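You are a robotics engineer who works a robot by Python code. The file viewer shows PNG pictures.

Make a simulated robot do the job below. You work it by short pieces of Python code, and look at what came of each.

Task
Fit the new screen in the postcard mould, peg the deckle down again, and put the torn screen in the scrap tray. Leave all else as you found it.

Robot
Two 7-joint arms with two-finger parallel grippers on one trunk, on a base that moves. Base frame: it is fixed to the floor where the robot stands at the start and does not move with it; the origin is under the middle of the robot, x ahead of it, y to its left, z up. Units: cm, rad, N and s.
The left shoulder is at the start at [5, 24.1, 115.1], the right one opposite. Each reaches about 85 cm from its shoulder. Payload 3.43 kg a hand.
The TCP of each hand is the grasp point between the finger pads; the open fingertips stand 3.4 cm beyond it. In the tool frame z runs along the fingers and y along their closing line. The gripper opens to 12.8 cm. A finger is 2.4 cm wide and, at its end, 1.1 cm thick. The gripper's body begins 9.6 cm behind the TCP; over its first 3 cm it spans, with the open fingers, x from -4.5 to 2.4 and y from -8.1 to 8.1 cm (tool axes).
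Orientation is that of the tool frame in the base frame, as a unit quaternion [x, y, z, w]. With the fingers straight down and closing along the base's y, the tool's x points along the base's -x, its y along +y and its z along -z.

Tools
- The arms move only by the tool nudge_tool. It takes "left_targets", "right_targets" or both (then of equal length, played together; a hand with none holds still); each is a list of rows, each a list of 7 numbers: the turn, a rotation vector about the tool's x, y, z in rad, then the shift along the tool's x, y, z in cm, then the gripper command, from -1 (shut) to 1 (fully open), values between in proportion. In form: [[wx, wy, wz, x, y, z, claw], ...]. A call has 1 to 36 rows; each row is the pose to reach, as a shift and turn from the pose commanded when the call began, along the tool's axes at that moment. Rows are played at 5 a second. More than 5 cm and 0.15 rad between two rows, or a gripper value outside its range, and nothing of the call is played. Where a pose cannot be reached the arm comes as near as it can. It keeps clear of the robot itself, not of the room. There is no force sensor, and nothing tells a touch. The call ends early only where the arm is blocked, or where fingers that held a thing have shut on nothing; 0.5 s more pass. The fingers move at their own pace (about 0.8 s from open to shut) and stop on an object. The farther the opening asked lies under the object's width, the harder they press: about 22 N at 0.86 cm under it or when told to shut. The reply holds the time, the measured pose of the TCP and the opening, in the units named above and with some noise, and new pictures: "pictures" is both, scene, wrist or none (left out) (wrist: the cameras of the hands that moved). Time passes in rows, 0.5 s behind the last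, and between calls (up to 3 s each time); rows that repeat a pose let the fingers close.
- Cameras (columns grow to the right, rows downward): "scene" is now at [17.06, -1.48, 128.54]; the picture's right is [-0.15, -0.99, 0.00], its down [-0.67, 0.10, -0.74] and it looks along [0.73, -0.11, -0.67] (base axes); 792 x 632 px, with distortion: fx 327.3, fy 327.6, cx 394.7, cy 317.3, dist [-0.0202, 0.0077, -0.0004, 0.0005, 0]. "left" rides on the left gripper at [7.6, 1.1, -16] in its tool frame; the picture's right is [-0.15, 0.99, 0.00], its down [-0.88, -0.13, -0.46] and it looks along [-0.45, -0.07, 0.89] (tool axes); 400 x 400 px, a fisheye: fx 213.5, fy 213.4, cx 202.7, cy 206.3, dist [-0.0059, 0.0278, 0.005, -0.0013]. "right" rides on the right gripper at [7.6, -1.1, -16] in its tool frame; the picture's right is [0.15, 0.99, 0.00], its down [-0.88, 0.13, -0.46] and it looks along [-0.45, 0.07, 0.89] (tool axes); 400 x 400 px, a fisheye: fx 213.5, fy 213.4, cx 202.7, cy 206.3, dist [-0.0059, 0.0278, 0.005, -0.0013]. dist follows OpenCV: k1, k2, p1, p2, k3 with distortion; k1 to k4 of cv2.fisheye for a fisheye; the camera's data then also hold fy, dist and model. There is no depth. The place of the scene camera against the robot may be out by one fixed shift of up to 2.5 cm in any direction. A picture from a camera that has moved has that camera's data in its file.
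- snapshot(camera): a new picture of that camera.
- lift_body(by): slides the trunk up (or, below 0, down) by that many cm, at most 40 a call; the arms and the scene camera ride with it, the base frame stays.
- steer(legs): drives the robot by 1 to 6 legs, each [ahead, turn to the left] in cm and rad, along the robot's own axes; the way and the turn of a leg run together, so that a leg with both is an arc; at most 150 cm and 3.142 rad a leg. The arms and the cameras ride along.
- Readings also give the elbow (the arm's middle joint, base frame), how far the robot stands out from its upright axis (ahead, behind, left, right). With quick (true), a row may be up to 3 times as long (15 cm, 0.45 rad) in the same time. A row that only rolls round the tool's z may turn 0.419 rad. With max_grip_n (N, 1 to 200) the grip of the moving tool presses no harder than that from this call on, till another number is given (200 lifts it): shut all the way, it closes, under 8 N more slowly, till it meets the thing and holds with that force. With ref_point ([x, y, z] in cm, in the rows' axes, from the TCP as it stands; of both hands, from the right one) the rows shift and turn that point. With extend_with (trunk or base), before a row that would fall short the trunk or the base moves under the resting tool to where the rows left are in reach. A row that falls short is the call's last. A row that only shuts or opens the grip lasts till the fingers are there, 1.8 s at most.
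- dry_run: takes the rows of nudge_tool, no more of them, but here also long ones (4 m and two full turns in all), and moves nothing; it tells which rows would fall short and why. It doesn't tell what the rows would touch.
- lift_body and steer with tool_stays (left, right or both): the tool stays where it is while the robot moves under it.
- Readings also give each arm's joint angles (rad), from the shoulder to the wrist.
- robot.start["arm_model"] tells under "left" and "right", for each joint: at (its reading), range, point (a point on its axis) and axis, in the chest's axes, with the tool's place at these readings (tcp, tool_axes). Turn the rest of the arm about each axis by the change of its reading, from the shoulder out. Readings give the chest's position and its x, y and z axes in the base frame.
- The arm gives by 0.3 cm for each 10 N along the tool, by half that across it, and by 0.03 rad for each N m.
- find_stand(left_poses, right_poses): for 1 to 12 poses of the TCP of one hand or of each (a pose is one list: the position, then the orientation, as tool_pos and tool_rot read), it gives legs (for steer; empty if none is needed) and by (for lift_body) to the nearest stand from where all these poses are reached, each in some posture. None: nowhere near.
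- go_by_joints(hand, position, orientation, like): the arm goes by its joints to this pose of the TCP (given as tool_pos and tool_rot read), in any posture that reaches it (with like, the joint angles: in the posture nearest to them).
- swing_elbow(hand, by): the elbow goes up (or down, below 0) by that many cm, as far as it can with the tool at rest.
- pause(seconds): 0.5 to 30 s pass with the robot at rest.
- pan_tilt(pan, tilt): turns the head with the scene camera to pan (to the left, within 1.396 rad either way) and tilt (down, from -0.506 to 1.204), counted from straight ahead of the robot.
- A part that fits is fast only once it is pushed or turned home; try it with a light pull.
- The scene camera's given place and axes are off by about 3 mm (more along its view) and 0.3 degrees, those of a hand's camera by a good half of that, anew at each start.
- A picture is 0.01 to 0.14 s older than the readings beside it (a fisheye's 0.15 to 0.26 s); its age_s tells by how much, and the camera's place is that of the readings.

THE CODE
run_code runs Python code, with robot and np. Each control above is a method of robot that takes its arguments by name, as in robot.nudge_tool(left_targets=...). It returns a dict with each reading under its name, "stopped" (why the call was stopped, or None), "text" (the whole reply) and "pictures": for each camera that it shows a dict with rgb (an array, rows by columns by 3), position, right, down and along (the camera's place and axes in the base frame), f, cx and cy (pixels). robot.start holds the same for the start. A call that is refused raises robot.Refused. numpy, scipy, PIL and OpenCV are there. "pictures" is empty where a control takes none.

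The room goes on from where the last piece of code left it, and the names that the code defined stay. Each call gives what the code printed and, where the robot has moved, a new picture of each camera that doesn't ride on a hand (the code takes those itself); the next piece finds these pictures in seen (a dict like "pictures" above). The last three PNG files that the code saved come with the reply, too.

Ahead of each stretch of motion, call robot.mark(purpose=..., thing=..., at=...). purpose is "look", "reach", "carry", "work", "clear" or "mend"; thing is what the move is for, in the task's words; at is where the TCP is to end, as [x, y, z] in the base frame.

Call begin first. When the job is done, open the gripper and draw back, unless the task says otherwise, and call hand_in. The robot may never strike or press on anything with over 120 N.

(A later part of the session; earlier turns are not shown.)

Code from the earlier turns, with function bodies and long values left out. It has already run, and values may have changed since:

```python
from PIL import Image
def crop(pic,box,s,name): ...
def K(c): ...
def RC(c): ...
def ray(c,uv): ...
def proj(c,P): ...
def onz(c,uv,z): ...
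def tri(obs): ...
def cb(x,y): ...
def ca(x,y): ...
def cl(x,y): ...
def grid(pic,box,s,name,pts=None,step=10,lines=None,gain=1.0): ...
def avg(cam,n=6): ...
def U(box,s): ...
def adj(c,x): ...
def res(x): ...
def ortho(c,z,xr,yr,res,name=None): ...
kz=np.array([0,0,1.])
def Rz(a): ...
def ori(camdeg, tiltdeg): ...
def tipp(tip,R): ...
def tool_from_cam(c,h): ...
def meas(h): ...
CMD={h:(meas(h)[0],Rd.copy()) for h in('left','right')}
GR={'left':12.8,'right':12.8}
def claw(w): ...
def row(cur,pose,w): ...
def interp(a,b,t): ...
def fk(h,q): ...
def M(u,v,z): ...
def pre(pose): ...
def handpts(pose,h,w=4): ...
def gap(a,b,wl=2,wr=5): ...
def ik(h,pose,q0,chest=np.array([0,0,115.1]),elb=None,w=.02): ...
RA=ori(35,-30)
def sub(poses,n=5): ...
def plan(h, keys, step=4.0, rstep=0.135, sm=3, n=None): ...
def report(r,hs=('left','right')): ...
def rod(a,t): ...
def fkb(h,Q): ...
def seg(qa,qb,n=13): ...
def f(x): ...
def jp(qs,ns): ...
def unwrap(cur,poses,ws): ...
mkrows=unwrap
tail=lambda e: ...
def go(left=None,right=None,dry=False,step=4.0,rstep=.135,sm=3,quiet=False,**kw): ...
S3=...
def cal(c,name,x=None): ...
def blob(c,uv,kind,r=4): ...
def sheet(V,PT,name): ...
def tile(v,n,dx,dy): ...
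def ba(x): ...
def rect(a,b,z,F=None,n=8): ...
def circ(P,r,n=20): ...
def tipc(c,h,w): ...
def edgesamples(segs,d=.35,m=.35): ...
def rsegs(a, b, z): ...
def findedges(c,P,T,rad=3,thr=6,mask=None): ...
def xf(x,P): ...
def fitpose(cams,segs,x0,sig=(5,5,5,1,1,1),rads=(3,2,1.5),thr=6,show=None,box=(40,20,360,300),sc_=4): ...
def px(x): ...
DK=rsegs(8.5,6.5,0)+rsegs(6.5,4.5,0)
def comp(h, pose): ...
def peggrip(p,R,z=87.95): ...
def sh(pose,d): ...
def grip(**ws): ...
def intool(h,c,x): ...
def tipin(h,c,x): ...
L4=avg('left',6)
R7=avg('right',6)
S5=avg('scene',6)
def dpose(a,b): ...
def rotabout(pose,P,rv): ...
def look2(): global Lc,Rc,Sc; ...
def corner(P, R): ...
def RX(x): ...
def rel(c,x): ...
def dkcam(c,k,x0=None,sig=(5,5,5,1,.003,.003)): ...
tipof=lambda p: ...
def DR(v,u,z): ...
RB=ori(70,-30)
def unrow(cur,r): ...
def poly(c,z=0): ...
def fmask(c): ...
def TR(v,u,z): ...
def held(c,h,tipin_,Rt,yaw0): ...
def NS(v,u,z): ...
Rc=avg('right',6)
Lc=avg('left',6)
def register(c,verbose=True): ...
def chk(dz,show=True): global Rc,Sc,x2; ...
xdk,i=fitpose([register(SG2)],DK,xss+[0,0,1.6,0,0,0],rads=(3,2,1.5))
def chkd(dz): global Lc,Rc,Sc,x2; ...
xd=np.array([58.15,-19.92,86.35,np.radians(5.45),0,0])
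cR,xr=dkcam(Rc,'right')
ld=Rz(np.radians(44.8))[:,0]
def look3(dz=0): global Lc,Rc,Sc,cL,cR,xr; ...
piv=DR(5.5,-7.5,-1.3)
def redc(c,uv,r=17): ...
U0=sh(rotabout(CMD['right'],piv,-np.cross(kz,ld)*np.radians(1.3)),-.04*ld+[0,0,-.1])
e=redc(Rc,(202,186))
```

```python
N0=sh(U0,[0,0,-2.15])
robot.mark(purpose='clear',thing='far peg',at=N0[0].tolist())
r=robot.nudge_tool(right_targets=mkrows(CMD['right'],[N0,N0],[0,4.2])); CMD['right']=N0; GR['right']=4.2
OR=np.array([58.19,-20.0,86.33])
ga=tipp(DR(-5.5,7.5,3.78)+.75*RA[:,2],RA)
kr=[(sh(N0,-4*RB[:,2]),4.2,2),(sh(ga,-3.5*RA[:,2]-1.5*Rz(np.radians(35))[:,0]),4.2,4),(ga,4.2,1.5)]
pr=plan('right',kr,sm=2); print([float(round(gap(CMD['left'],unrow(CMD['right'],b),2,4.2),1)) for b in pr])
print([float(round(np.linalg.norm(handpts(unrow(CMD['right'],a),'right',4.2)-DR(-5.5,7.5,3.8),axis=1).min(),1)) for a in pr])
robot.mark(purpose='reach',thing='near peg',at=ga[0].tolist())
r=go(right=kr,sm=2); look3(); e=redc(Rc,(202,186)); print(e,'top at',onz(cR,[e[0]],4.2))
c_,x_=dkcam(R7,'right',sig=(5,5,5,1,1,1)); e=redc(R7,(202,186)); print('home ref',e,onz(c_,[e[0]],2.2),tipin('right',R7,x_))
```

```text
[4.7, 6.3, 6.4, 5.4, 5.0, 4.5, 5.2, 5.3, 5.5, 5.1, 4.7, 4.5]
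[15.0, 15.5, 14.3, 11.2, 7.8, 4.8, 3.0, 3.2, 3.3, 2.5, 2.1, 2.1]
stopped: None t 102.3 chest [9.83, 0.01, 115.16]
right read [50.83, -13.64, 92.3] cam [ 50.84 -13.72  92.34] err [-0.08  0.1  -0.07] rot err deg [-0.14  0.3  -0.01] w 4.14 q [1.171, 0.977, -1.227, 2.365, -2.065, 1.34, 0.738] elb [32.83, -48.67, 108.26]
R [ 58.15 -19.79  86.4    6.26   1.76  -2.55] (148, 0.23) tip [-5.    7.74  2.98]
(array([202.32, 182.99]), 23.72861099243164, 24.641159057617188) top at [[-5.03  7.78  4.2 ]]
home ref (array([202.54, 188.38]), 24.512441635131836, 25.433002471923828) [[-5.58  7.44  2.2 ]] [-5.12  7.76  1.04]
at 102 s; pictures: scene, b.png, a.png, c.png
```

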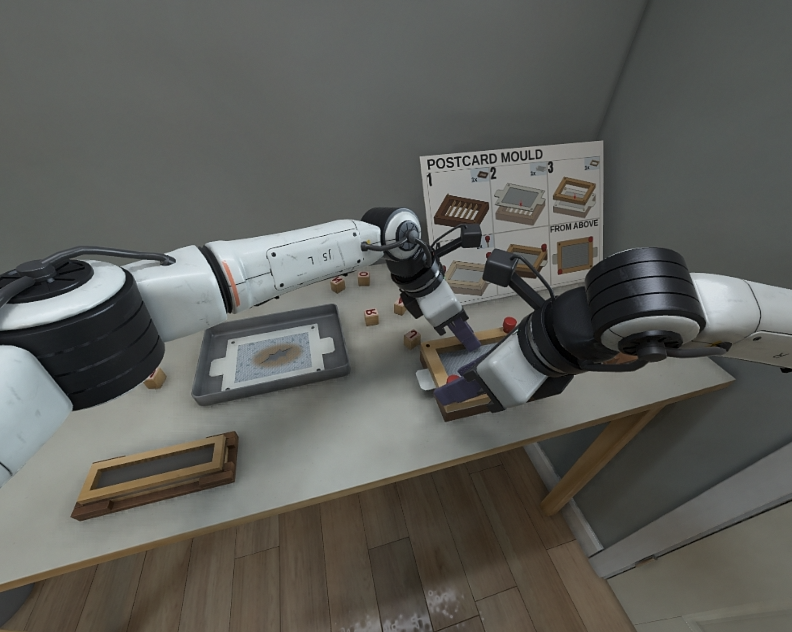

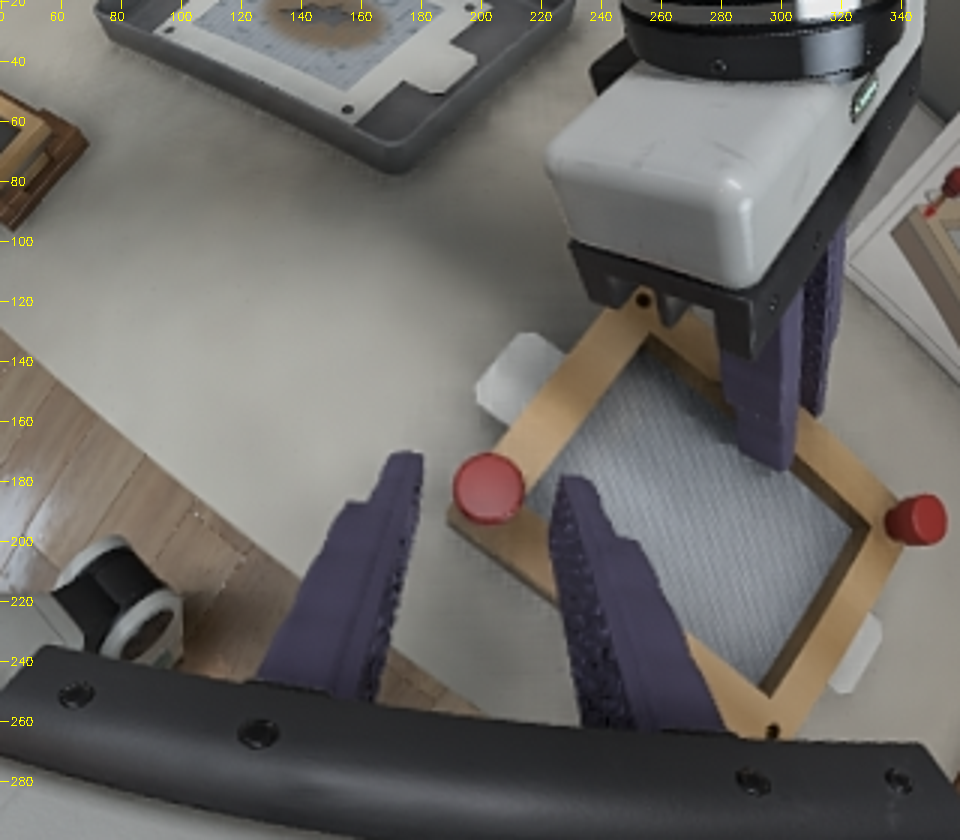

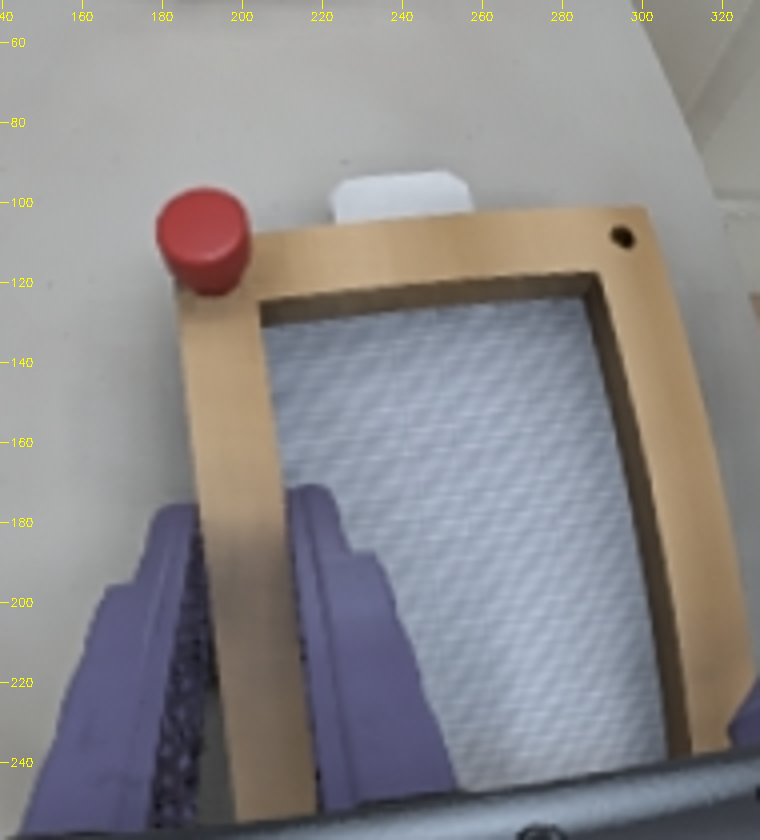

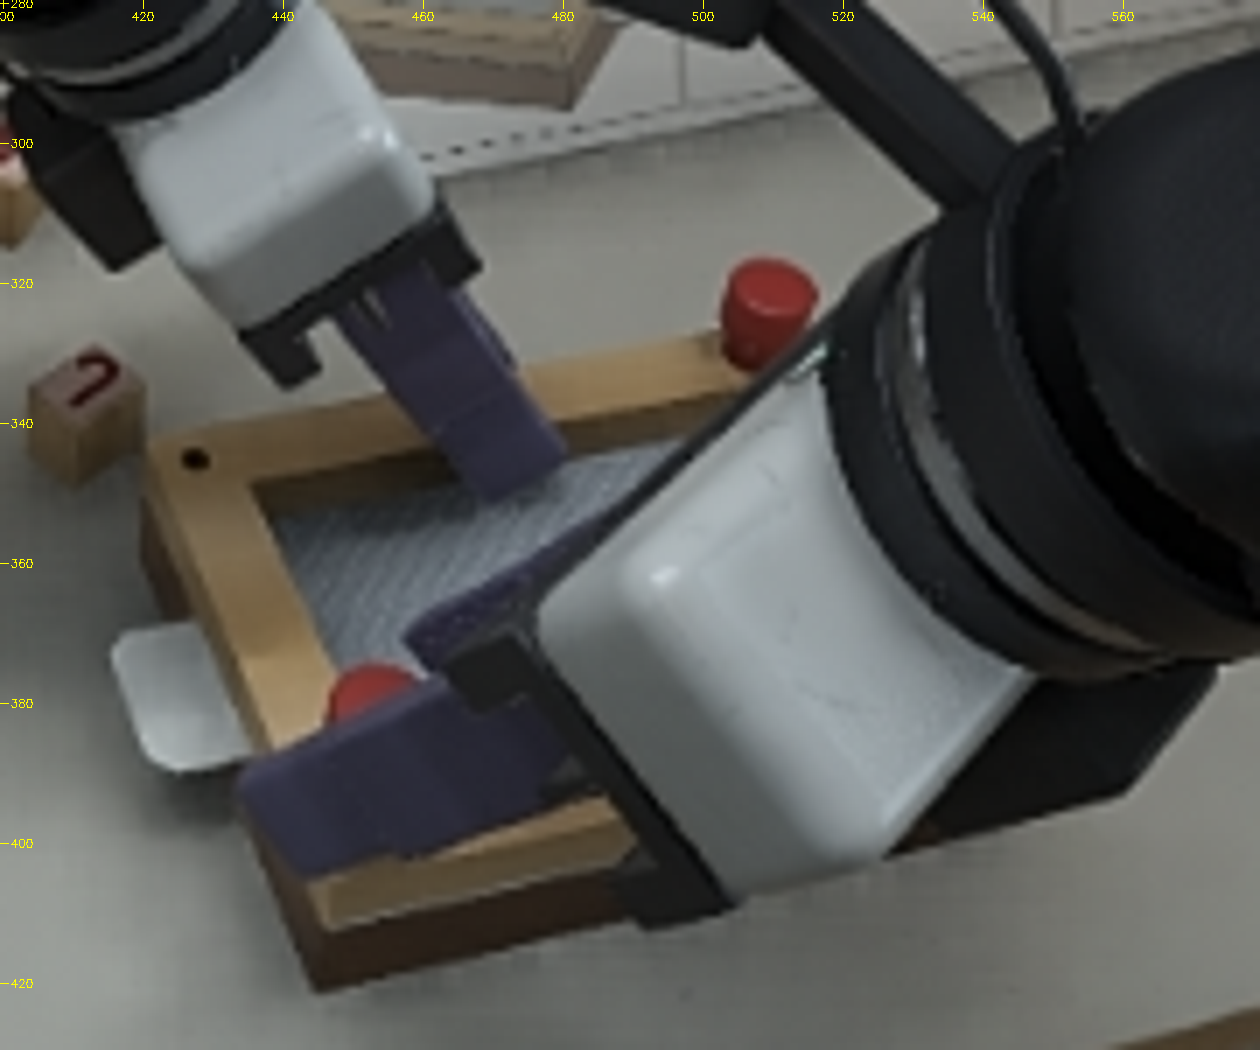

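```python
DKA=[s_ for k,s_ in enumerate(DK) if k!=2]
def fitA(c):
    cc=cal(c,'right'); best=None
    for d in([0,0,0],[-.1,-.1,0],[-.15,0,.1],[0,-.15,.1],[-.2,-.15,0]):
        x,i=fitpose([cc],DKA,xd+np.r_[d,0,0,0],sig=(5,5,5,1,.002,.002),rads=(2.5,2,1.5,1.2))
        if best is None or i[0]/(i[1]+.1)>best[1][0]/(best[1][1]+.1): best=(x,i)
    x,i=fitpose([cc],DKA,best[0],rads=(1.5,),show='b.png',box=(160,90,370,280),sc_=5); print(px(x),i,'tip',tipin('right',c,x)); return rel(cc,x),x
c_,x_=fitA(R7); e=redc(R7,(202,186)); print('home ref',onz(c_,[e[0]],2.2))
cR,xr=fitA(Rc); e=redc(Rc,(202,186)); print(e,'top at',onz(cR,[e[0]],4.2))
```

```text
[ 58.13 -19.94  86.4    4.9   -0.21   0.01] (146, 0.07) tip [-5.12  7.76  1.04]
home ref [[-5.58  7.44  2.2 ]]
[ 58.43 -19.76  86.16   5.45  -0.12  -0.19] (142, 0.09) tip [-5.51  7.56  3.26]
(array([202.32, 182.99]), 23.72861099243164, 24.641159057617188) top at [[-5.54  7.57  4.2 ]]
at 102 s; pictures: b.png
```

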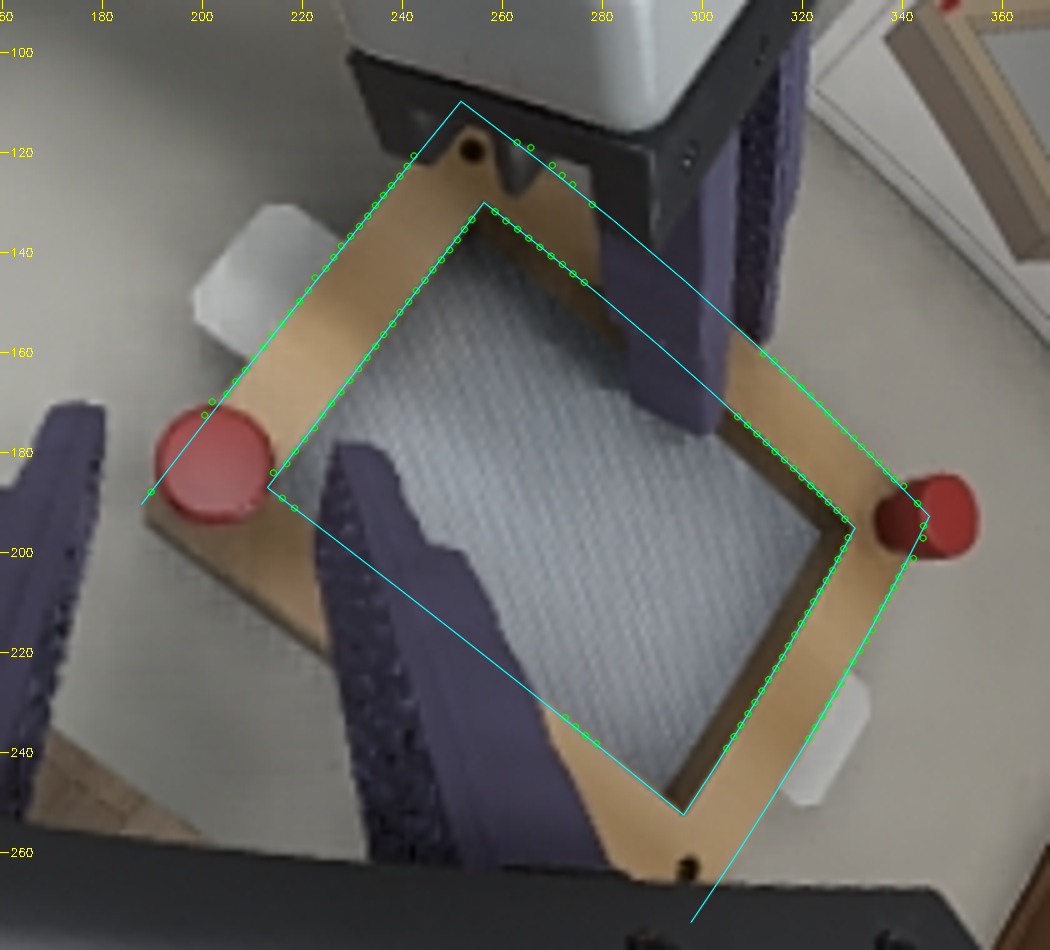

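```python
xd=xr.copy(); xd[4:]=0
hA=Rz(np.radians(35))[:,0]
A0=sh(CMD['right'],.38*hA+[0,0,-.2])
robot.mark(purpose='work',thing='near peg: press it home',at=(A0[0]+[0,0,-2.0]).tolist())
ps=[A0,A0]+[sh(A0,.04*z*hA+[0,0,-z]) for z in(.2,.5,.85,1.2,1.55,1.9,2.25,2.55,2.72)]
r=robot.nudge_tool(right_targets=mkrows(CMD['right'],ps,[3.2]+[0]*10)); CMD['right']=ps[-1]; GR['right']=0; report(r)
Rc=avg('right',6); Sc=avg('scene',6); Lc=avg('left',6)
cR,xr=fitA(Rc); e=redc(Rc,(202,186)); print(e,'top at',onz(cR,[e[0]],2.2))
Image.fromarray(np.hstack([S5['rgb'][310:430,400:530],Sc['rgb'][310:430,400:530]])).resize((1560,720),Image.BICUBIC).save('c.png')
```

```text
stopped: None t 105.1 chest [9.79, -0.1, 115.16]
left read [63.56, -18.11, 88.34] cam [ 63.53 -18.14  88.18] err [-0.06 -0.11 -0.  ] rot err deg [-0.17 -0.05 -0.12] w 1.96 q [1.47, -0.103, -1.656, 0.909, -1.302, 0.953, -0.572] elb [45.38, 18.98, 111.79]
right read [51.22, -13.46, 89.88] cam [ 51.2  -13.53  89.99] err [-0.11  0.    0.51] rot err deg [-0.15 -0.16 -0.13] w 2.04 q [1.112, 0.967, -1.26, 2.344, -2.154, 1.3, 0.738] elb [32.35, -48.48, 107.04]
[ 58.2  -19.97  86.38   5.39  -0.25  -0.13] (136, 0.1) tip [-4.87  7.89  0.72]
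(array([202.78, 189.96]), 25.072505950927734, 25.44152069091797) top at [[-5.48  7.47  2.2 ]]
at 105 s; pictures: scene, b.png, c.png
```

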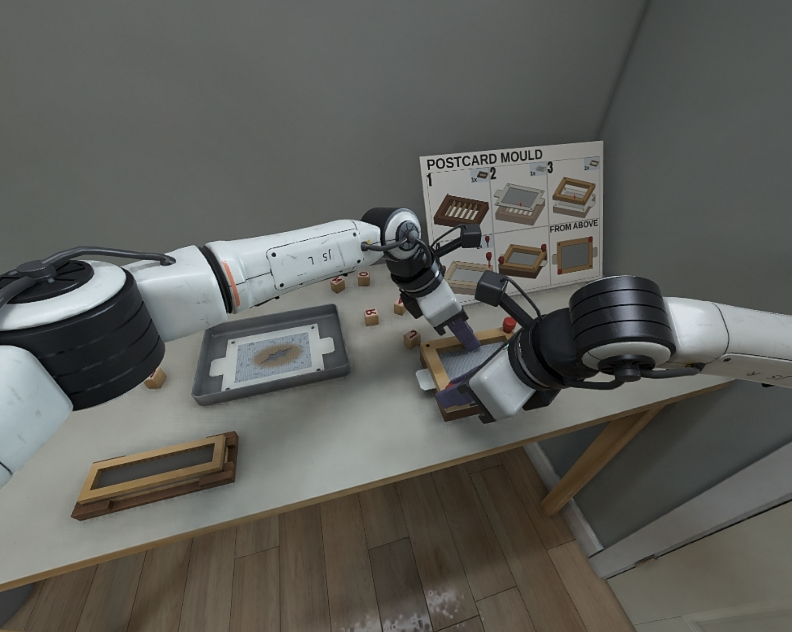

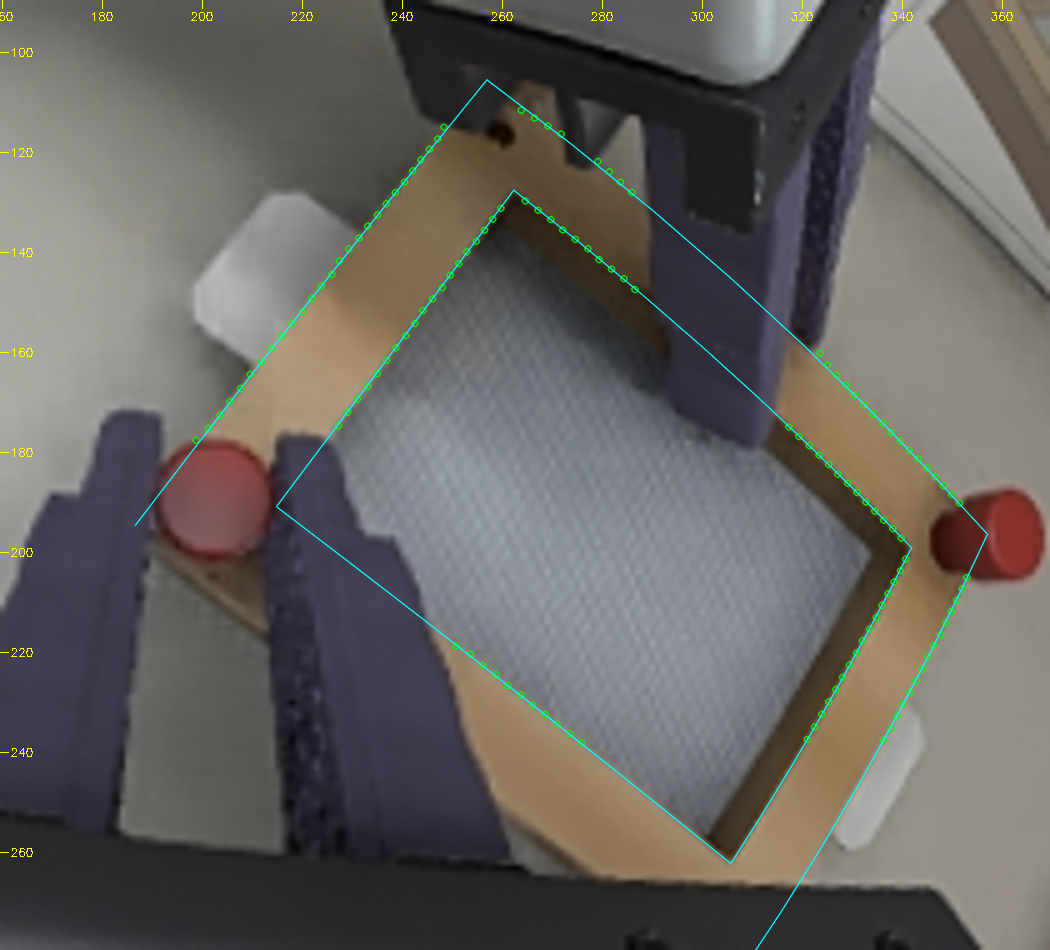

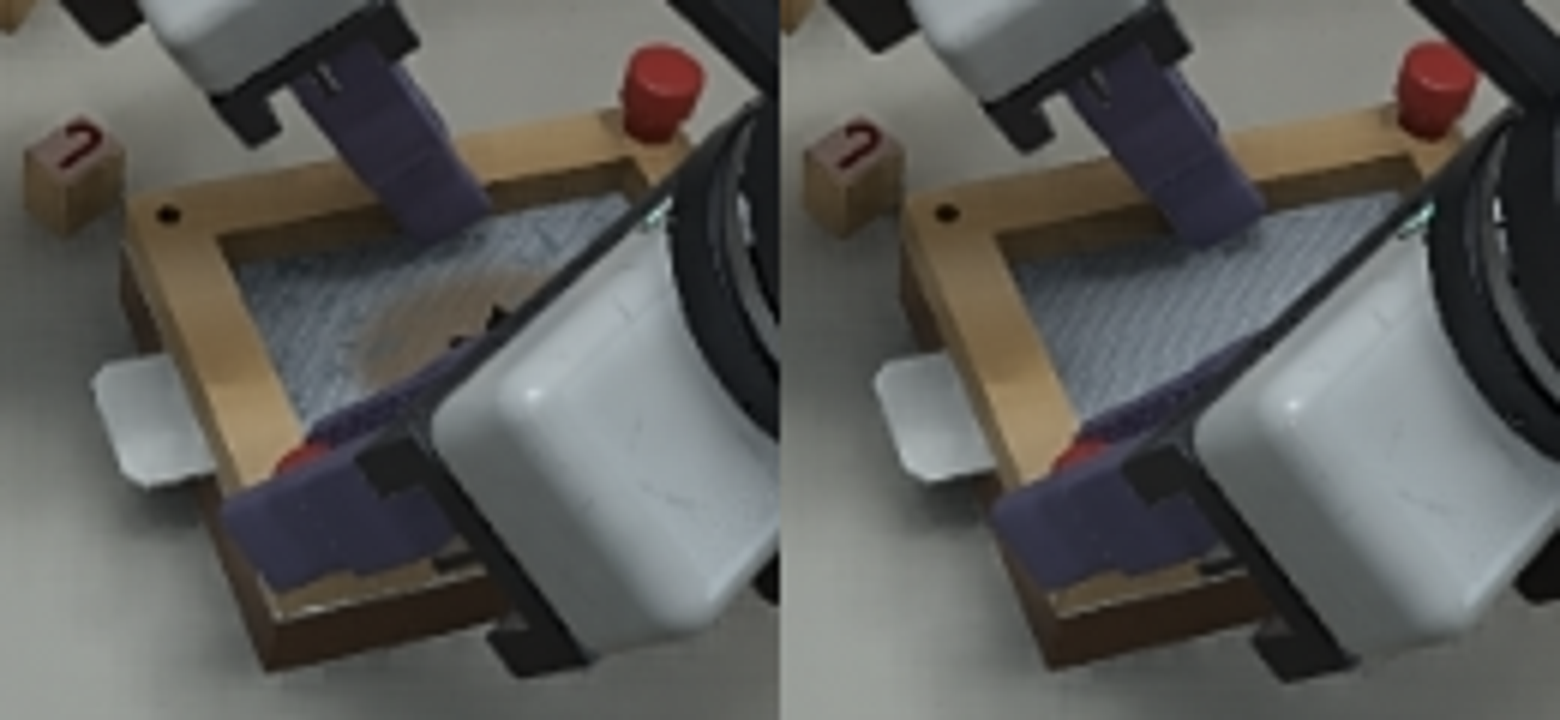

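```python
PA=CMD['right']
tg=sh(PA,-.1*hA+[0,0,.8])
robot.mark(purpose='work',thing='near peg: check it with a light pull',at=tg[0].tolist())
r=go(right=[(tg,0,.3)],sm=1)
Rc=avg('right',6); Sc=avg('scene',6)
cR,xr=fitA(Rc); e=redc(Rc,(202,186)); print(e,'top at',onz(cR,[e[0]],2.2))
```

```text
stopped: None t 106.9 chest [9.77, 0.01, 115.16]
right read [51.05, -13.37, 90.41] cam [ 51.3  -13.4   90.42] err [0.07 0.19 0.13] rot err deg [-0.09  0.35  0.01] w 2.04 q [1.124, 0.965, -1.251, 2.342, -2.128, 1.311, 0.735] elb [32.19, -48.29, 107.26]
[ 58.3  -19.83  86.69   5.38   0.29   1.17] (140, 0.09) tip [-4.92  7.9   0.63]
(array([202.58, 190.01]), 25.254783630371094, 25.448989868164062) top at [[-5.57  7.5   2.2 ]]
at 107 s; pictures: scene, b.png
```

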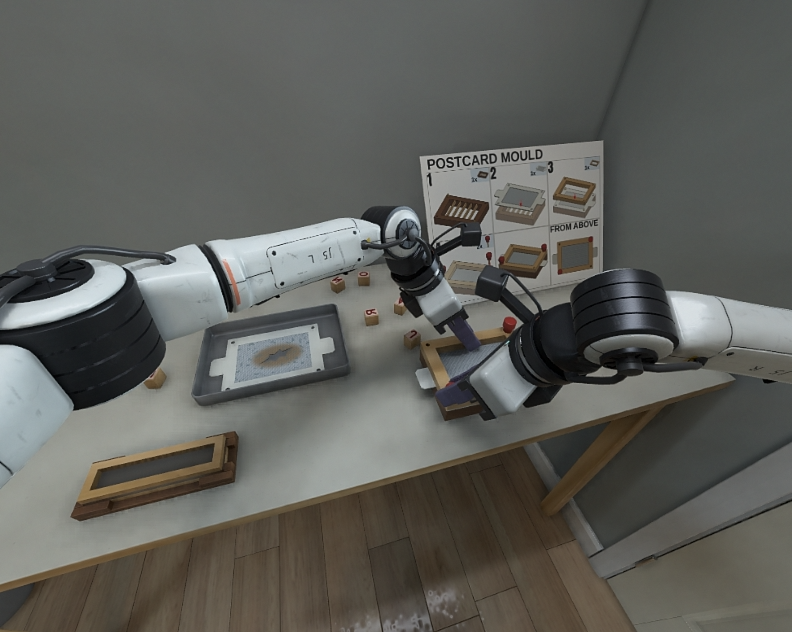

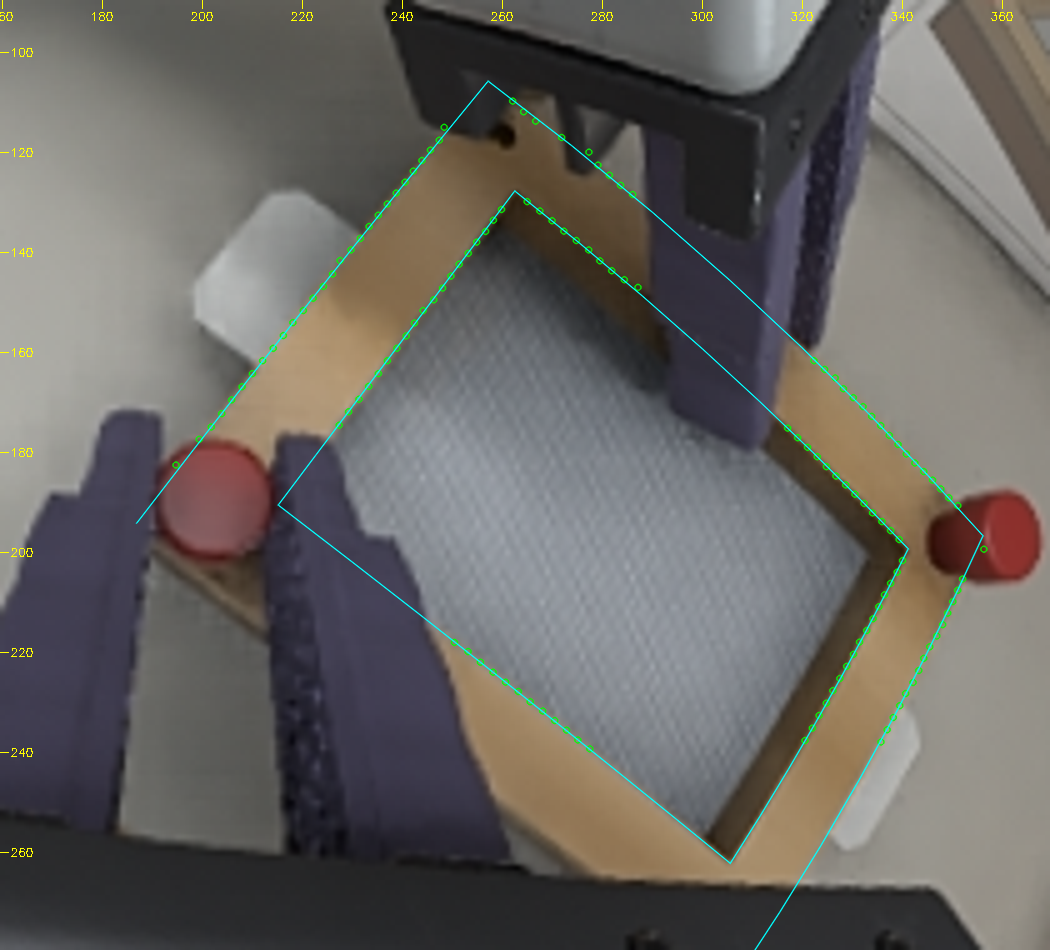

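```python
N1=sh(PA,-.06*hA+[0,0,.3])
endR=sh(N1,[-3,-22,11]); endL=sh(CMD['left'],[-9,22,13])
robot.mark(purpose='clear',thing='postcard mould',at=endR[0].tolist())
r=robot.nudge_tool(right_targets=mkrows(CMD['right'],[interp(CMD['right'],N1,.6),N1,N1],[0,0,4.4]),left_targets=mkrows(CMD['left'],[CMD['left']]*3,[0,0,3.6])); CMD['right']=N1; GR['right']=4.4; GR['left']=3.6; report(r)
r=go(left=[(sh(CMD['left'],[0,.5,5]),3.8,2),(endL,8,4)],right=[(sh(N1,-4.5*RA[:,2]+[0,0,.8]),4.6,2),(endR,8,4)])
Sc=avg('scene',10); Rc=avg('right',6); Lc=avg('left',6)
Image.fromarray(np.hstack([S3['rgb'][305:430,405:565],Sc['rgb'][305:430,405:565]])).resize((1600,625),Image.BICUBIC).save('a.png')
Image.fromarray(np.vstack([S3['rgb'][240:540],Sc['rgb'][240:540]])).resize((1426,1080),Image.BICUBIC).save('b.png')
Image.fromarray(np.hstack([Lc['rgb'],Rc['rgb']])).resize((1600,800),Image.BICUBIC).save('c.png')
for c in(S3,Sc):
    cc=cal(c,'scene'); x,i=fitpose([cc],DK,xdk,sig=(5,5,5,1,.002,.002)); print(px(x),i); x,i=fitpose([cc],DK,np.r_[x[:2],86.37,x[3],0,0],sig=(5,5,.0001,1,.0001,.0001)); q=rel(cc,x)
    for P in([-5.5,7.5,1.4],[5.5,-7.5,1.4]):
        p=proj(q,P)[0]; e=redc(c,p,13); print('  peg',e[0]-p,e[1:])
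```

```text
stopped: None t 108.6 chest [9.74, 0.01, 115.16]
left read [63.69, -17.98, 88.3] cam [ 63.55 -18.17  88.3 ] err [-0.04 -0.13  0.12] rot err deg [-0.18 -0.02 -0.12] w 3.64 q [1.47, -0.101, -1.656, 0.913, -1.302, 0.953, -0.572] elb [45.41, 18.83, 111.98]
right read [51.26, -13.24, 90.0] cam [ 51.34 -13.46  89.98] err [0.08 0.11 0.2 ] rot err deg [-0.06  0.06  0.04] w 4.44 q [1.11, 0.963, -1.258, 2.34, -2.15, 1.3, 0.737] elb [32.51, -48.53, 107.23]
stopped: None t 111.4 chest [9.75, 0.02, 115.19]
left read [54.76, 4.12, 101.23] cam [ 54.6    4.01 101.33] err [0.   0.04 0.14] rot err deg [-0.19  0.08 -0.15] w 8.02 q [1.733, 0.719, -1.581, 1.847, -1.211, 1.1, -0.396] elb [38.87, 42.97, 118.87]
right read [48.1, -35.35, 100.89] cam [ 48.18 -35.44 100.97] err [-0.09  0.13  0.18] rot err deg [-0.24 -0.02  0.19] w 8.13 q [1.239, 1.749, -1.04, 2.234, -1.347, 1.178, -0.112] elb [11.49, -54.98, 117.1]
[ 57.92 -19.8   86.38   4.94   0.     0.02] (267, 0.11)
  peg [ 0.19 -0.71] (14.839385032653809, 19.007291793823242)
  peg [ 0.31 -1.04] (13.291891098022461, 14.921751022338867)
[ 58.1  -19.74  86.37   5.08   0.     0.02] (273, 0.12)
  peg [ 0.02 -0.53] (14.820664405822754, 19.079010009765625)
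  peg [ 0.6  -0.85] (13.075155258178711, 14.93441390991211)
at 111 s; pictures: scene, a.png, b.png, c.png
```

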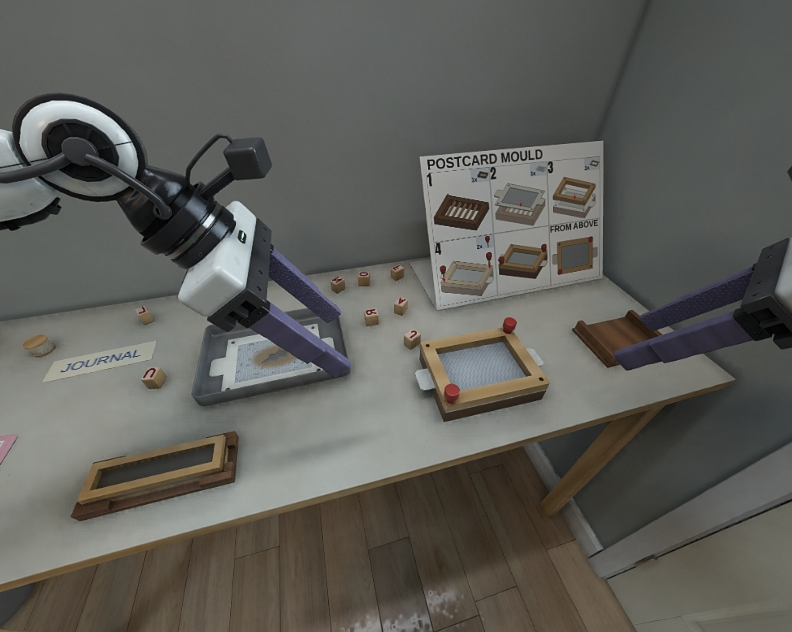

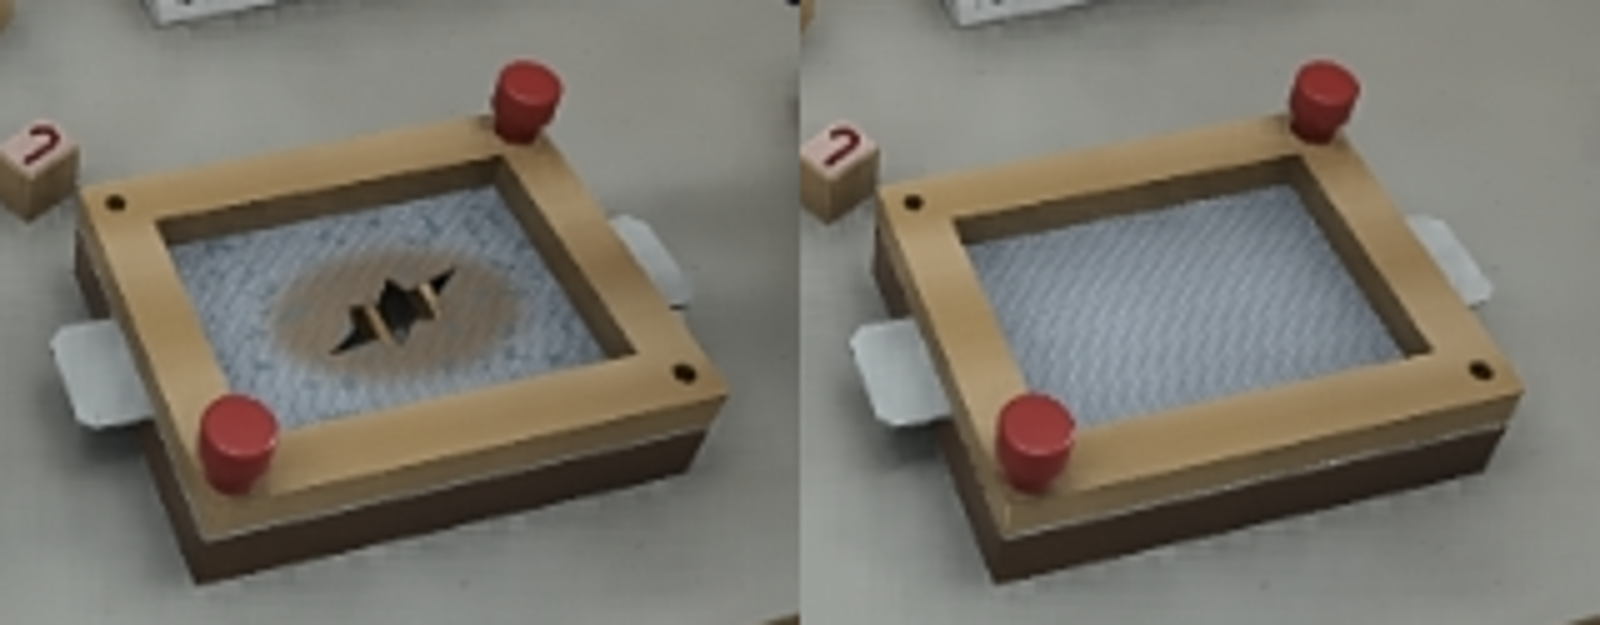

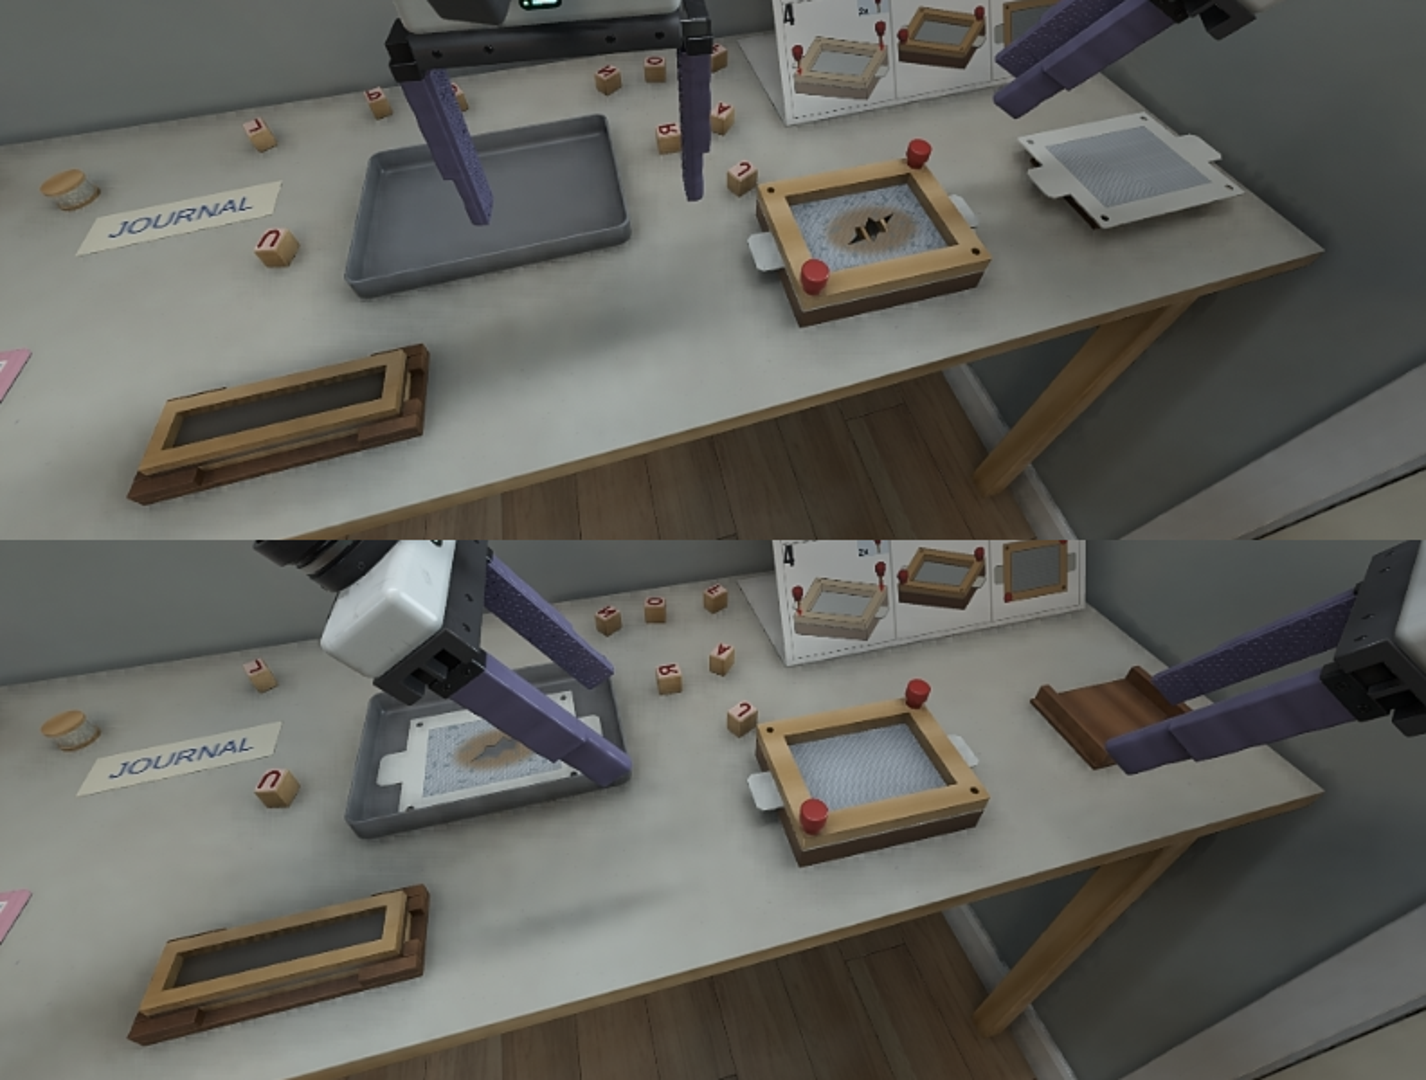

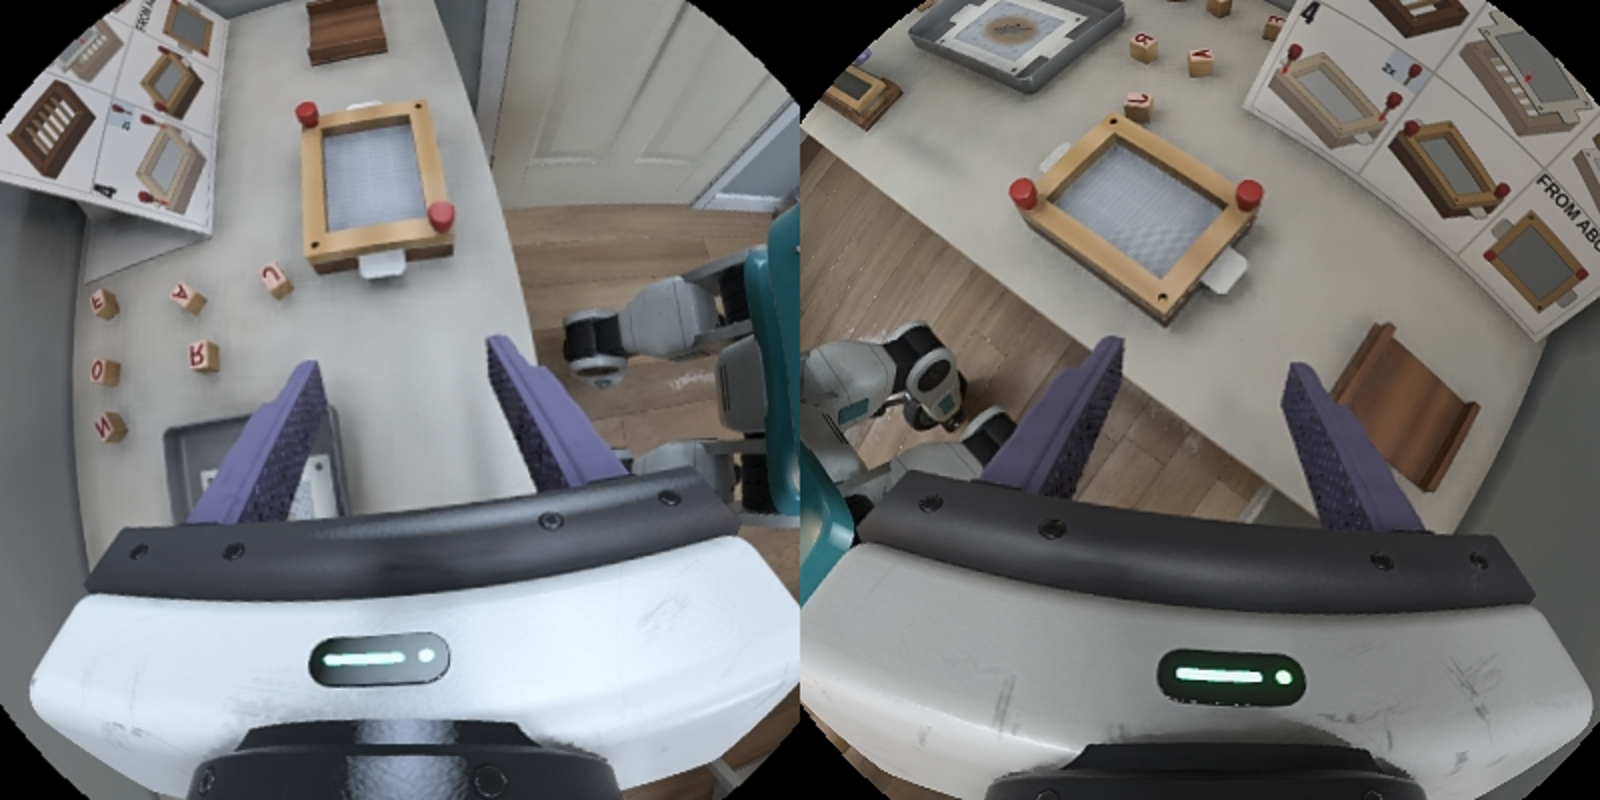

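Request:
hand_in()

```text
Handed in.
```

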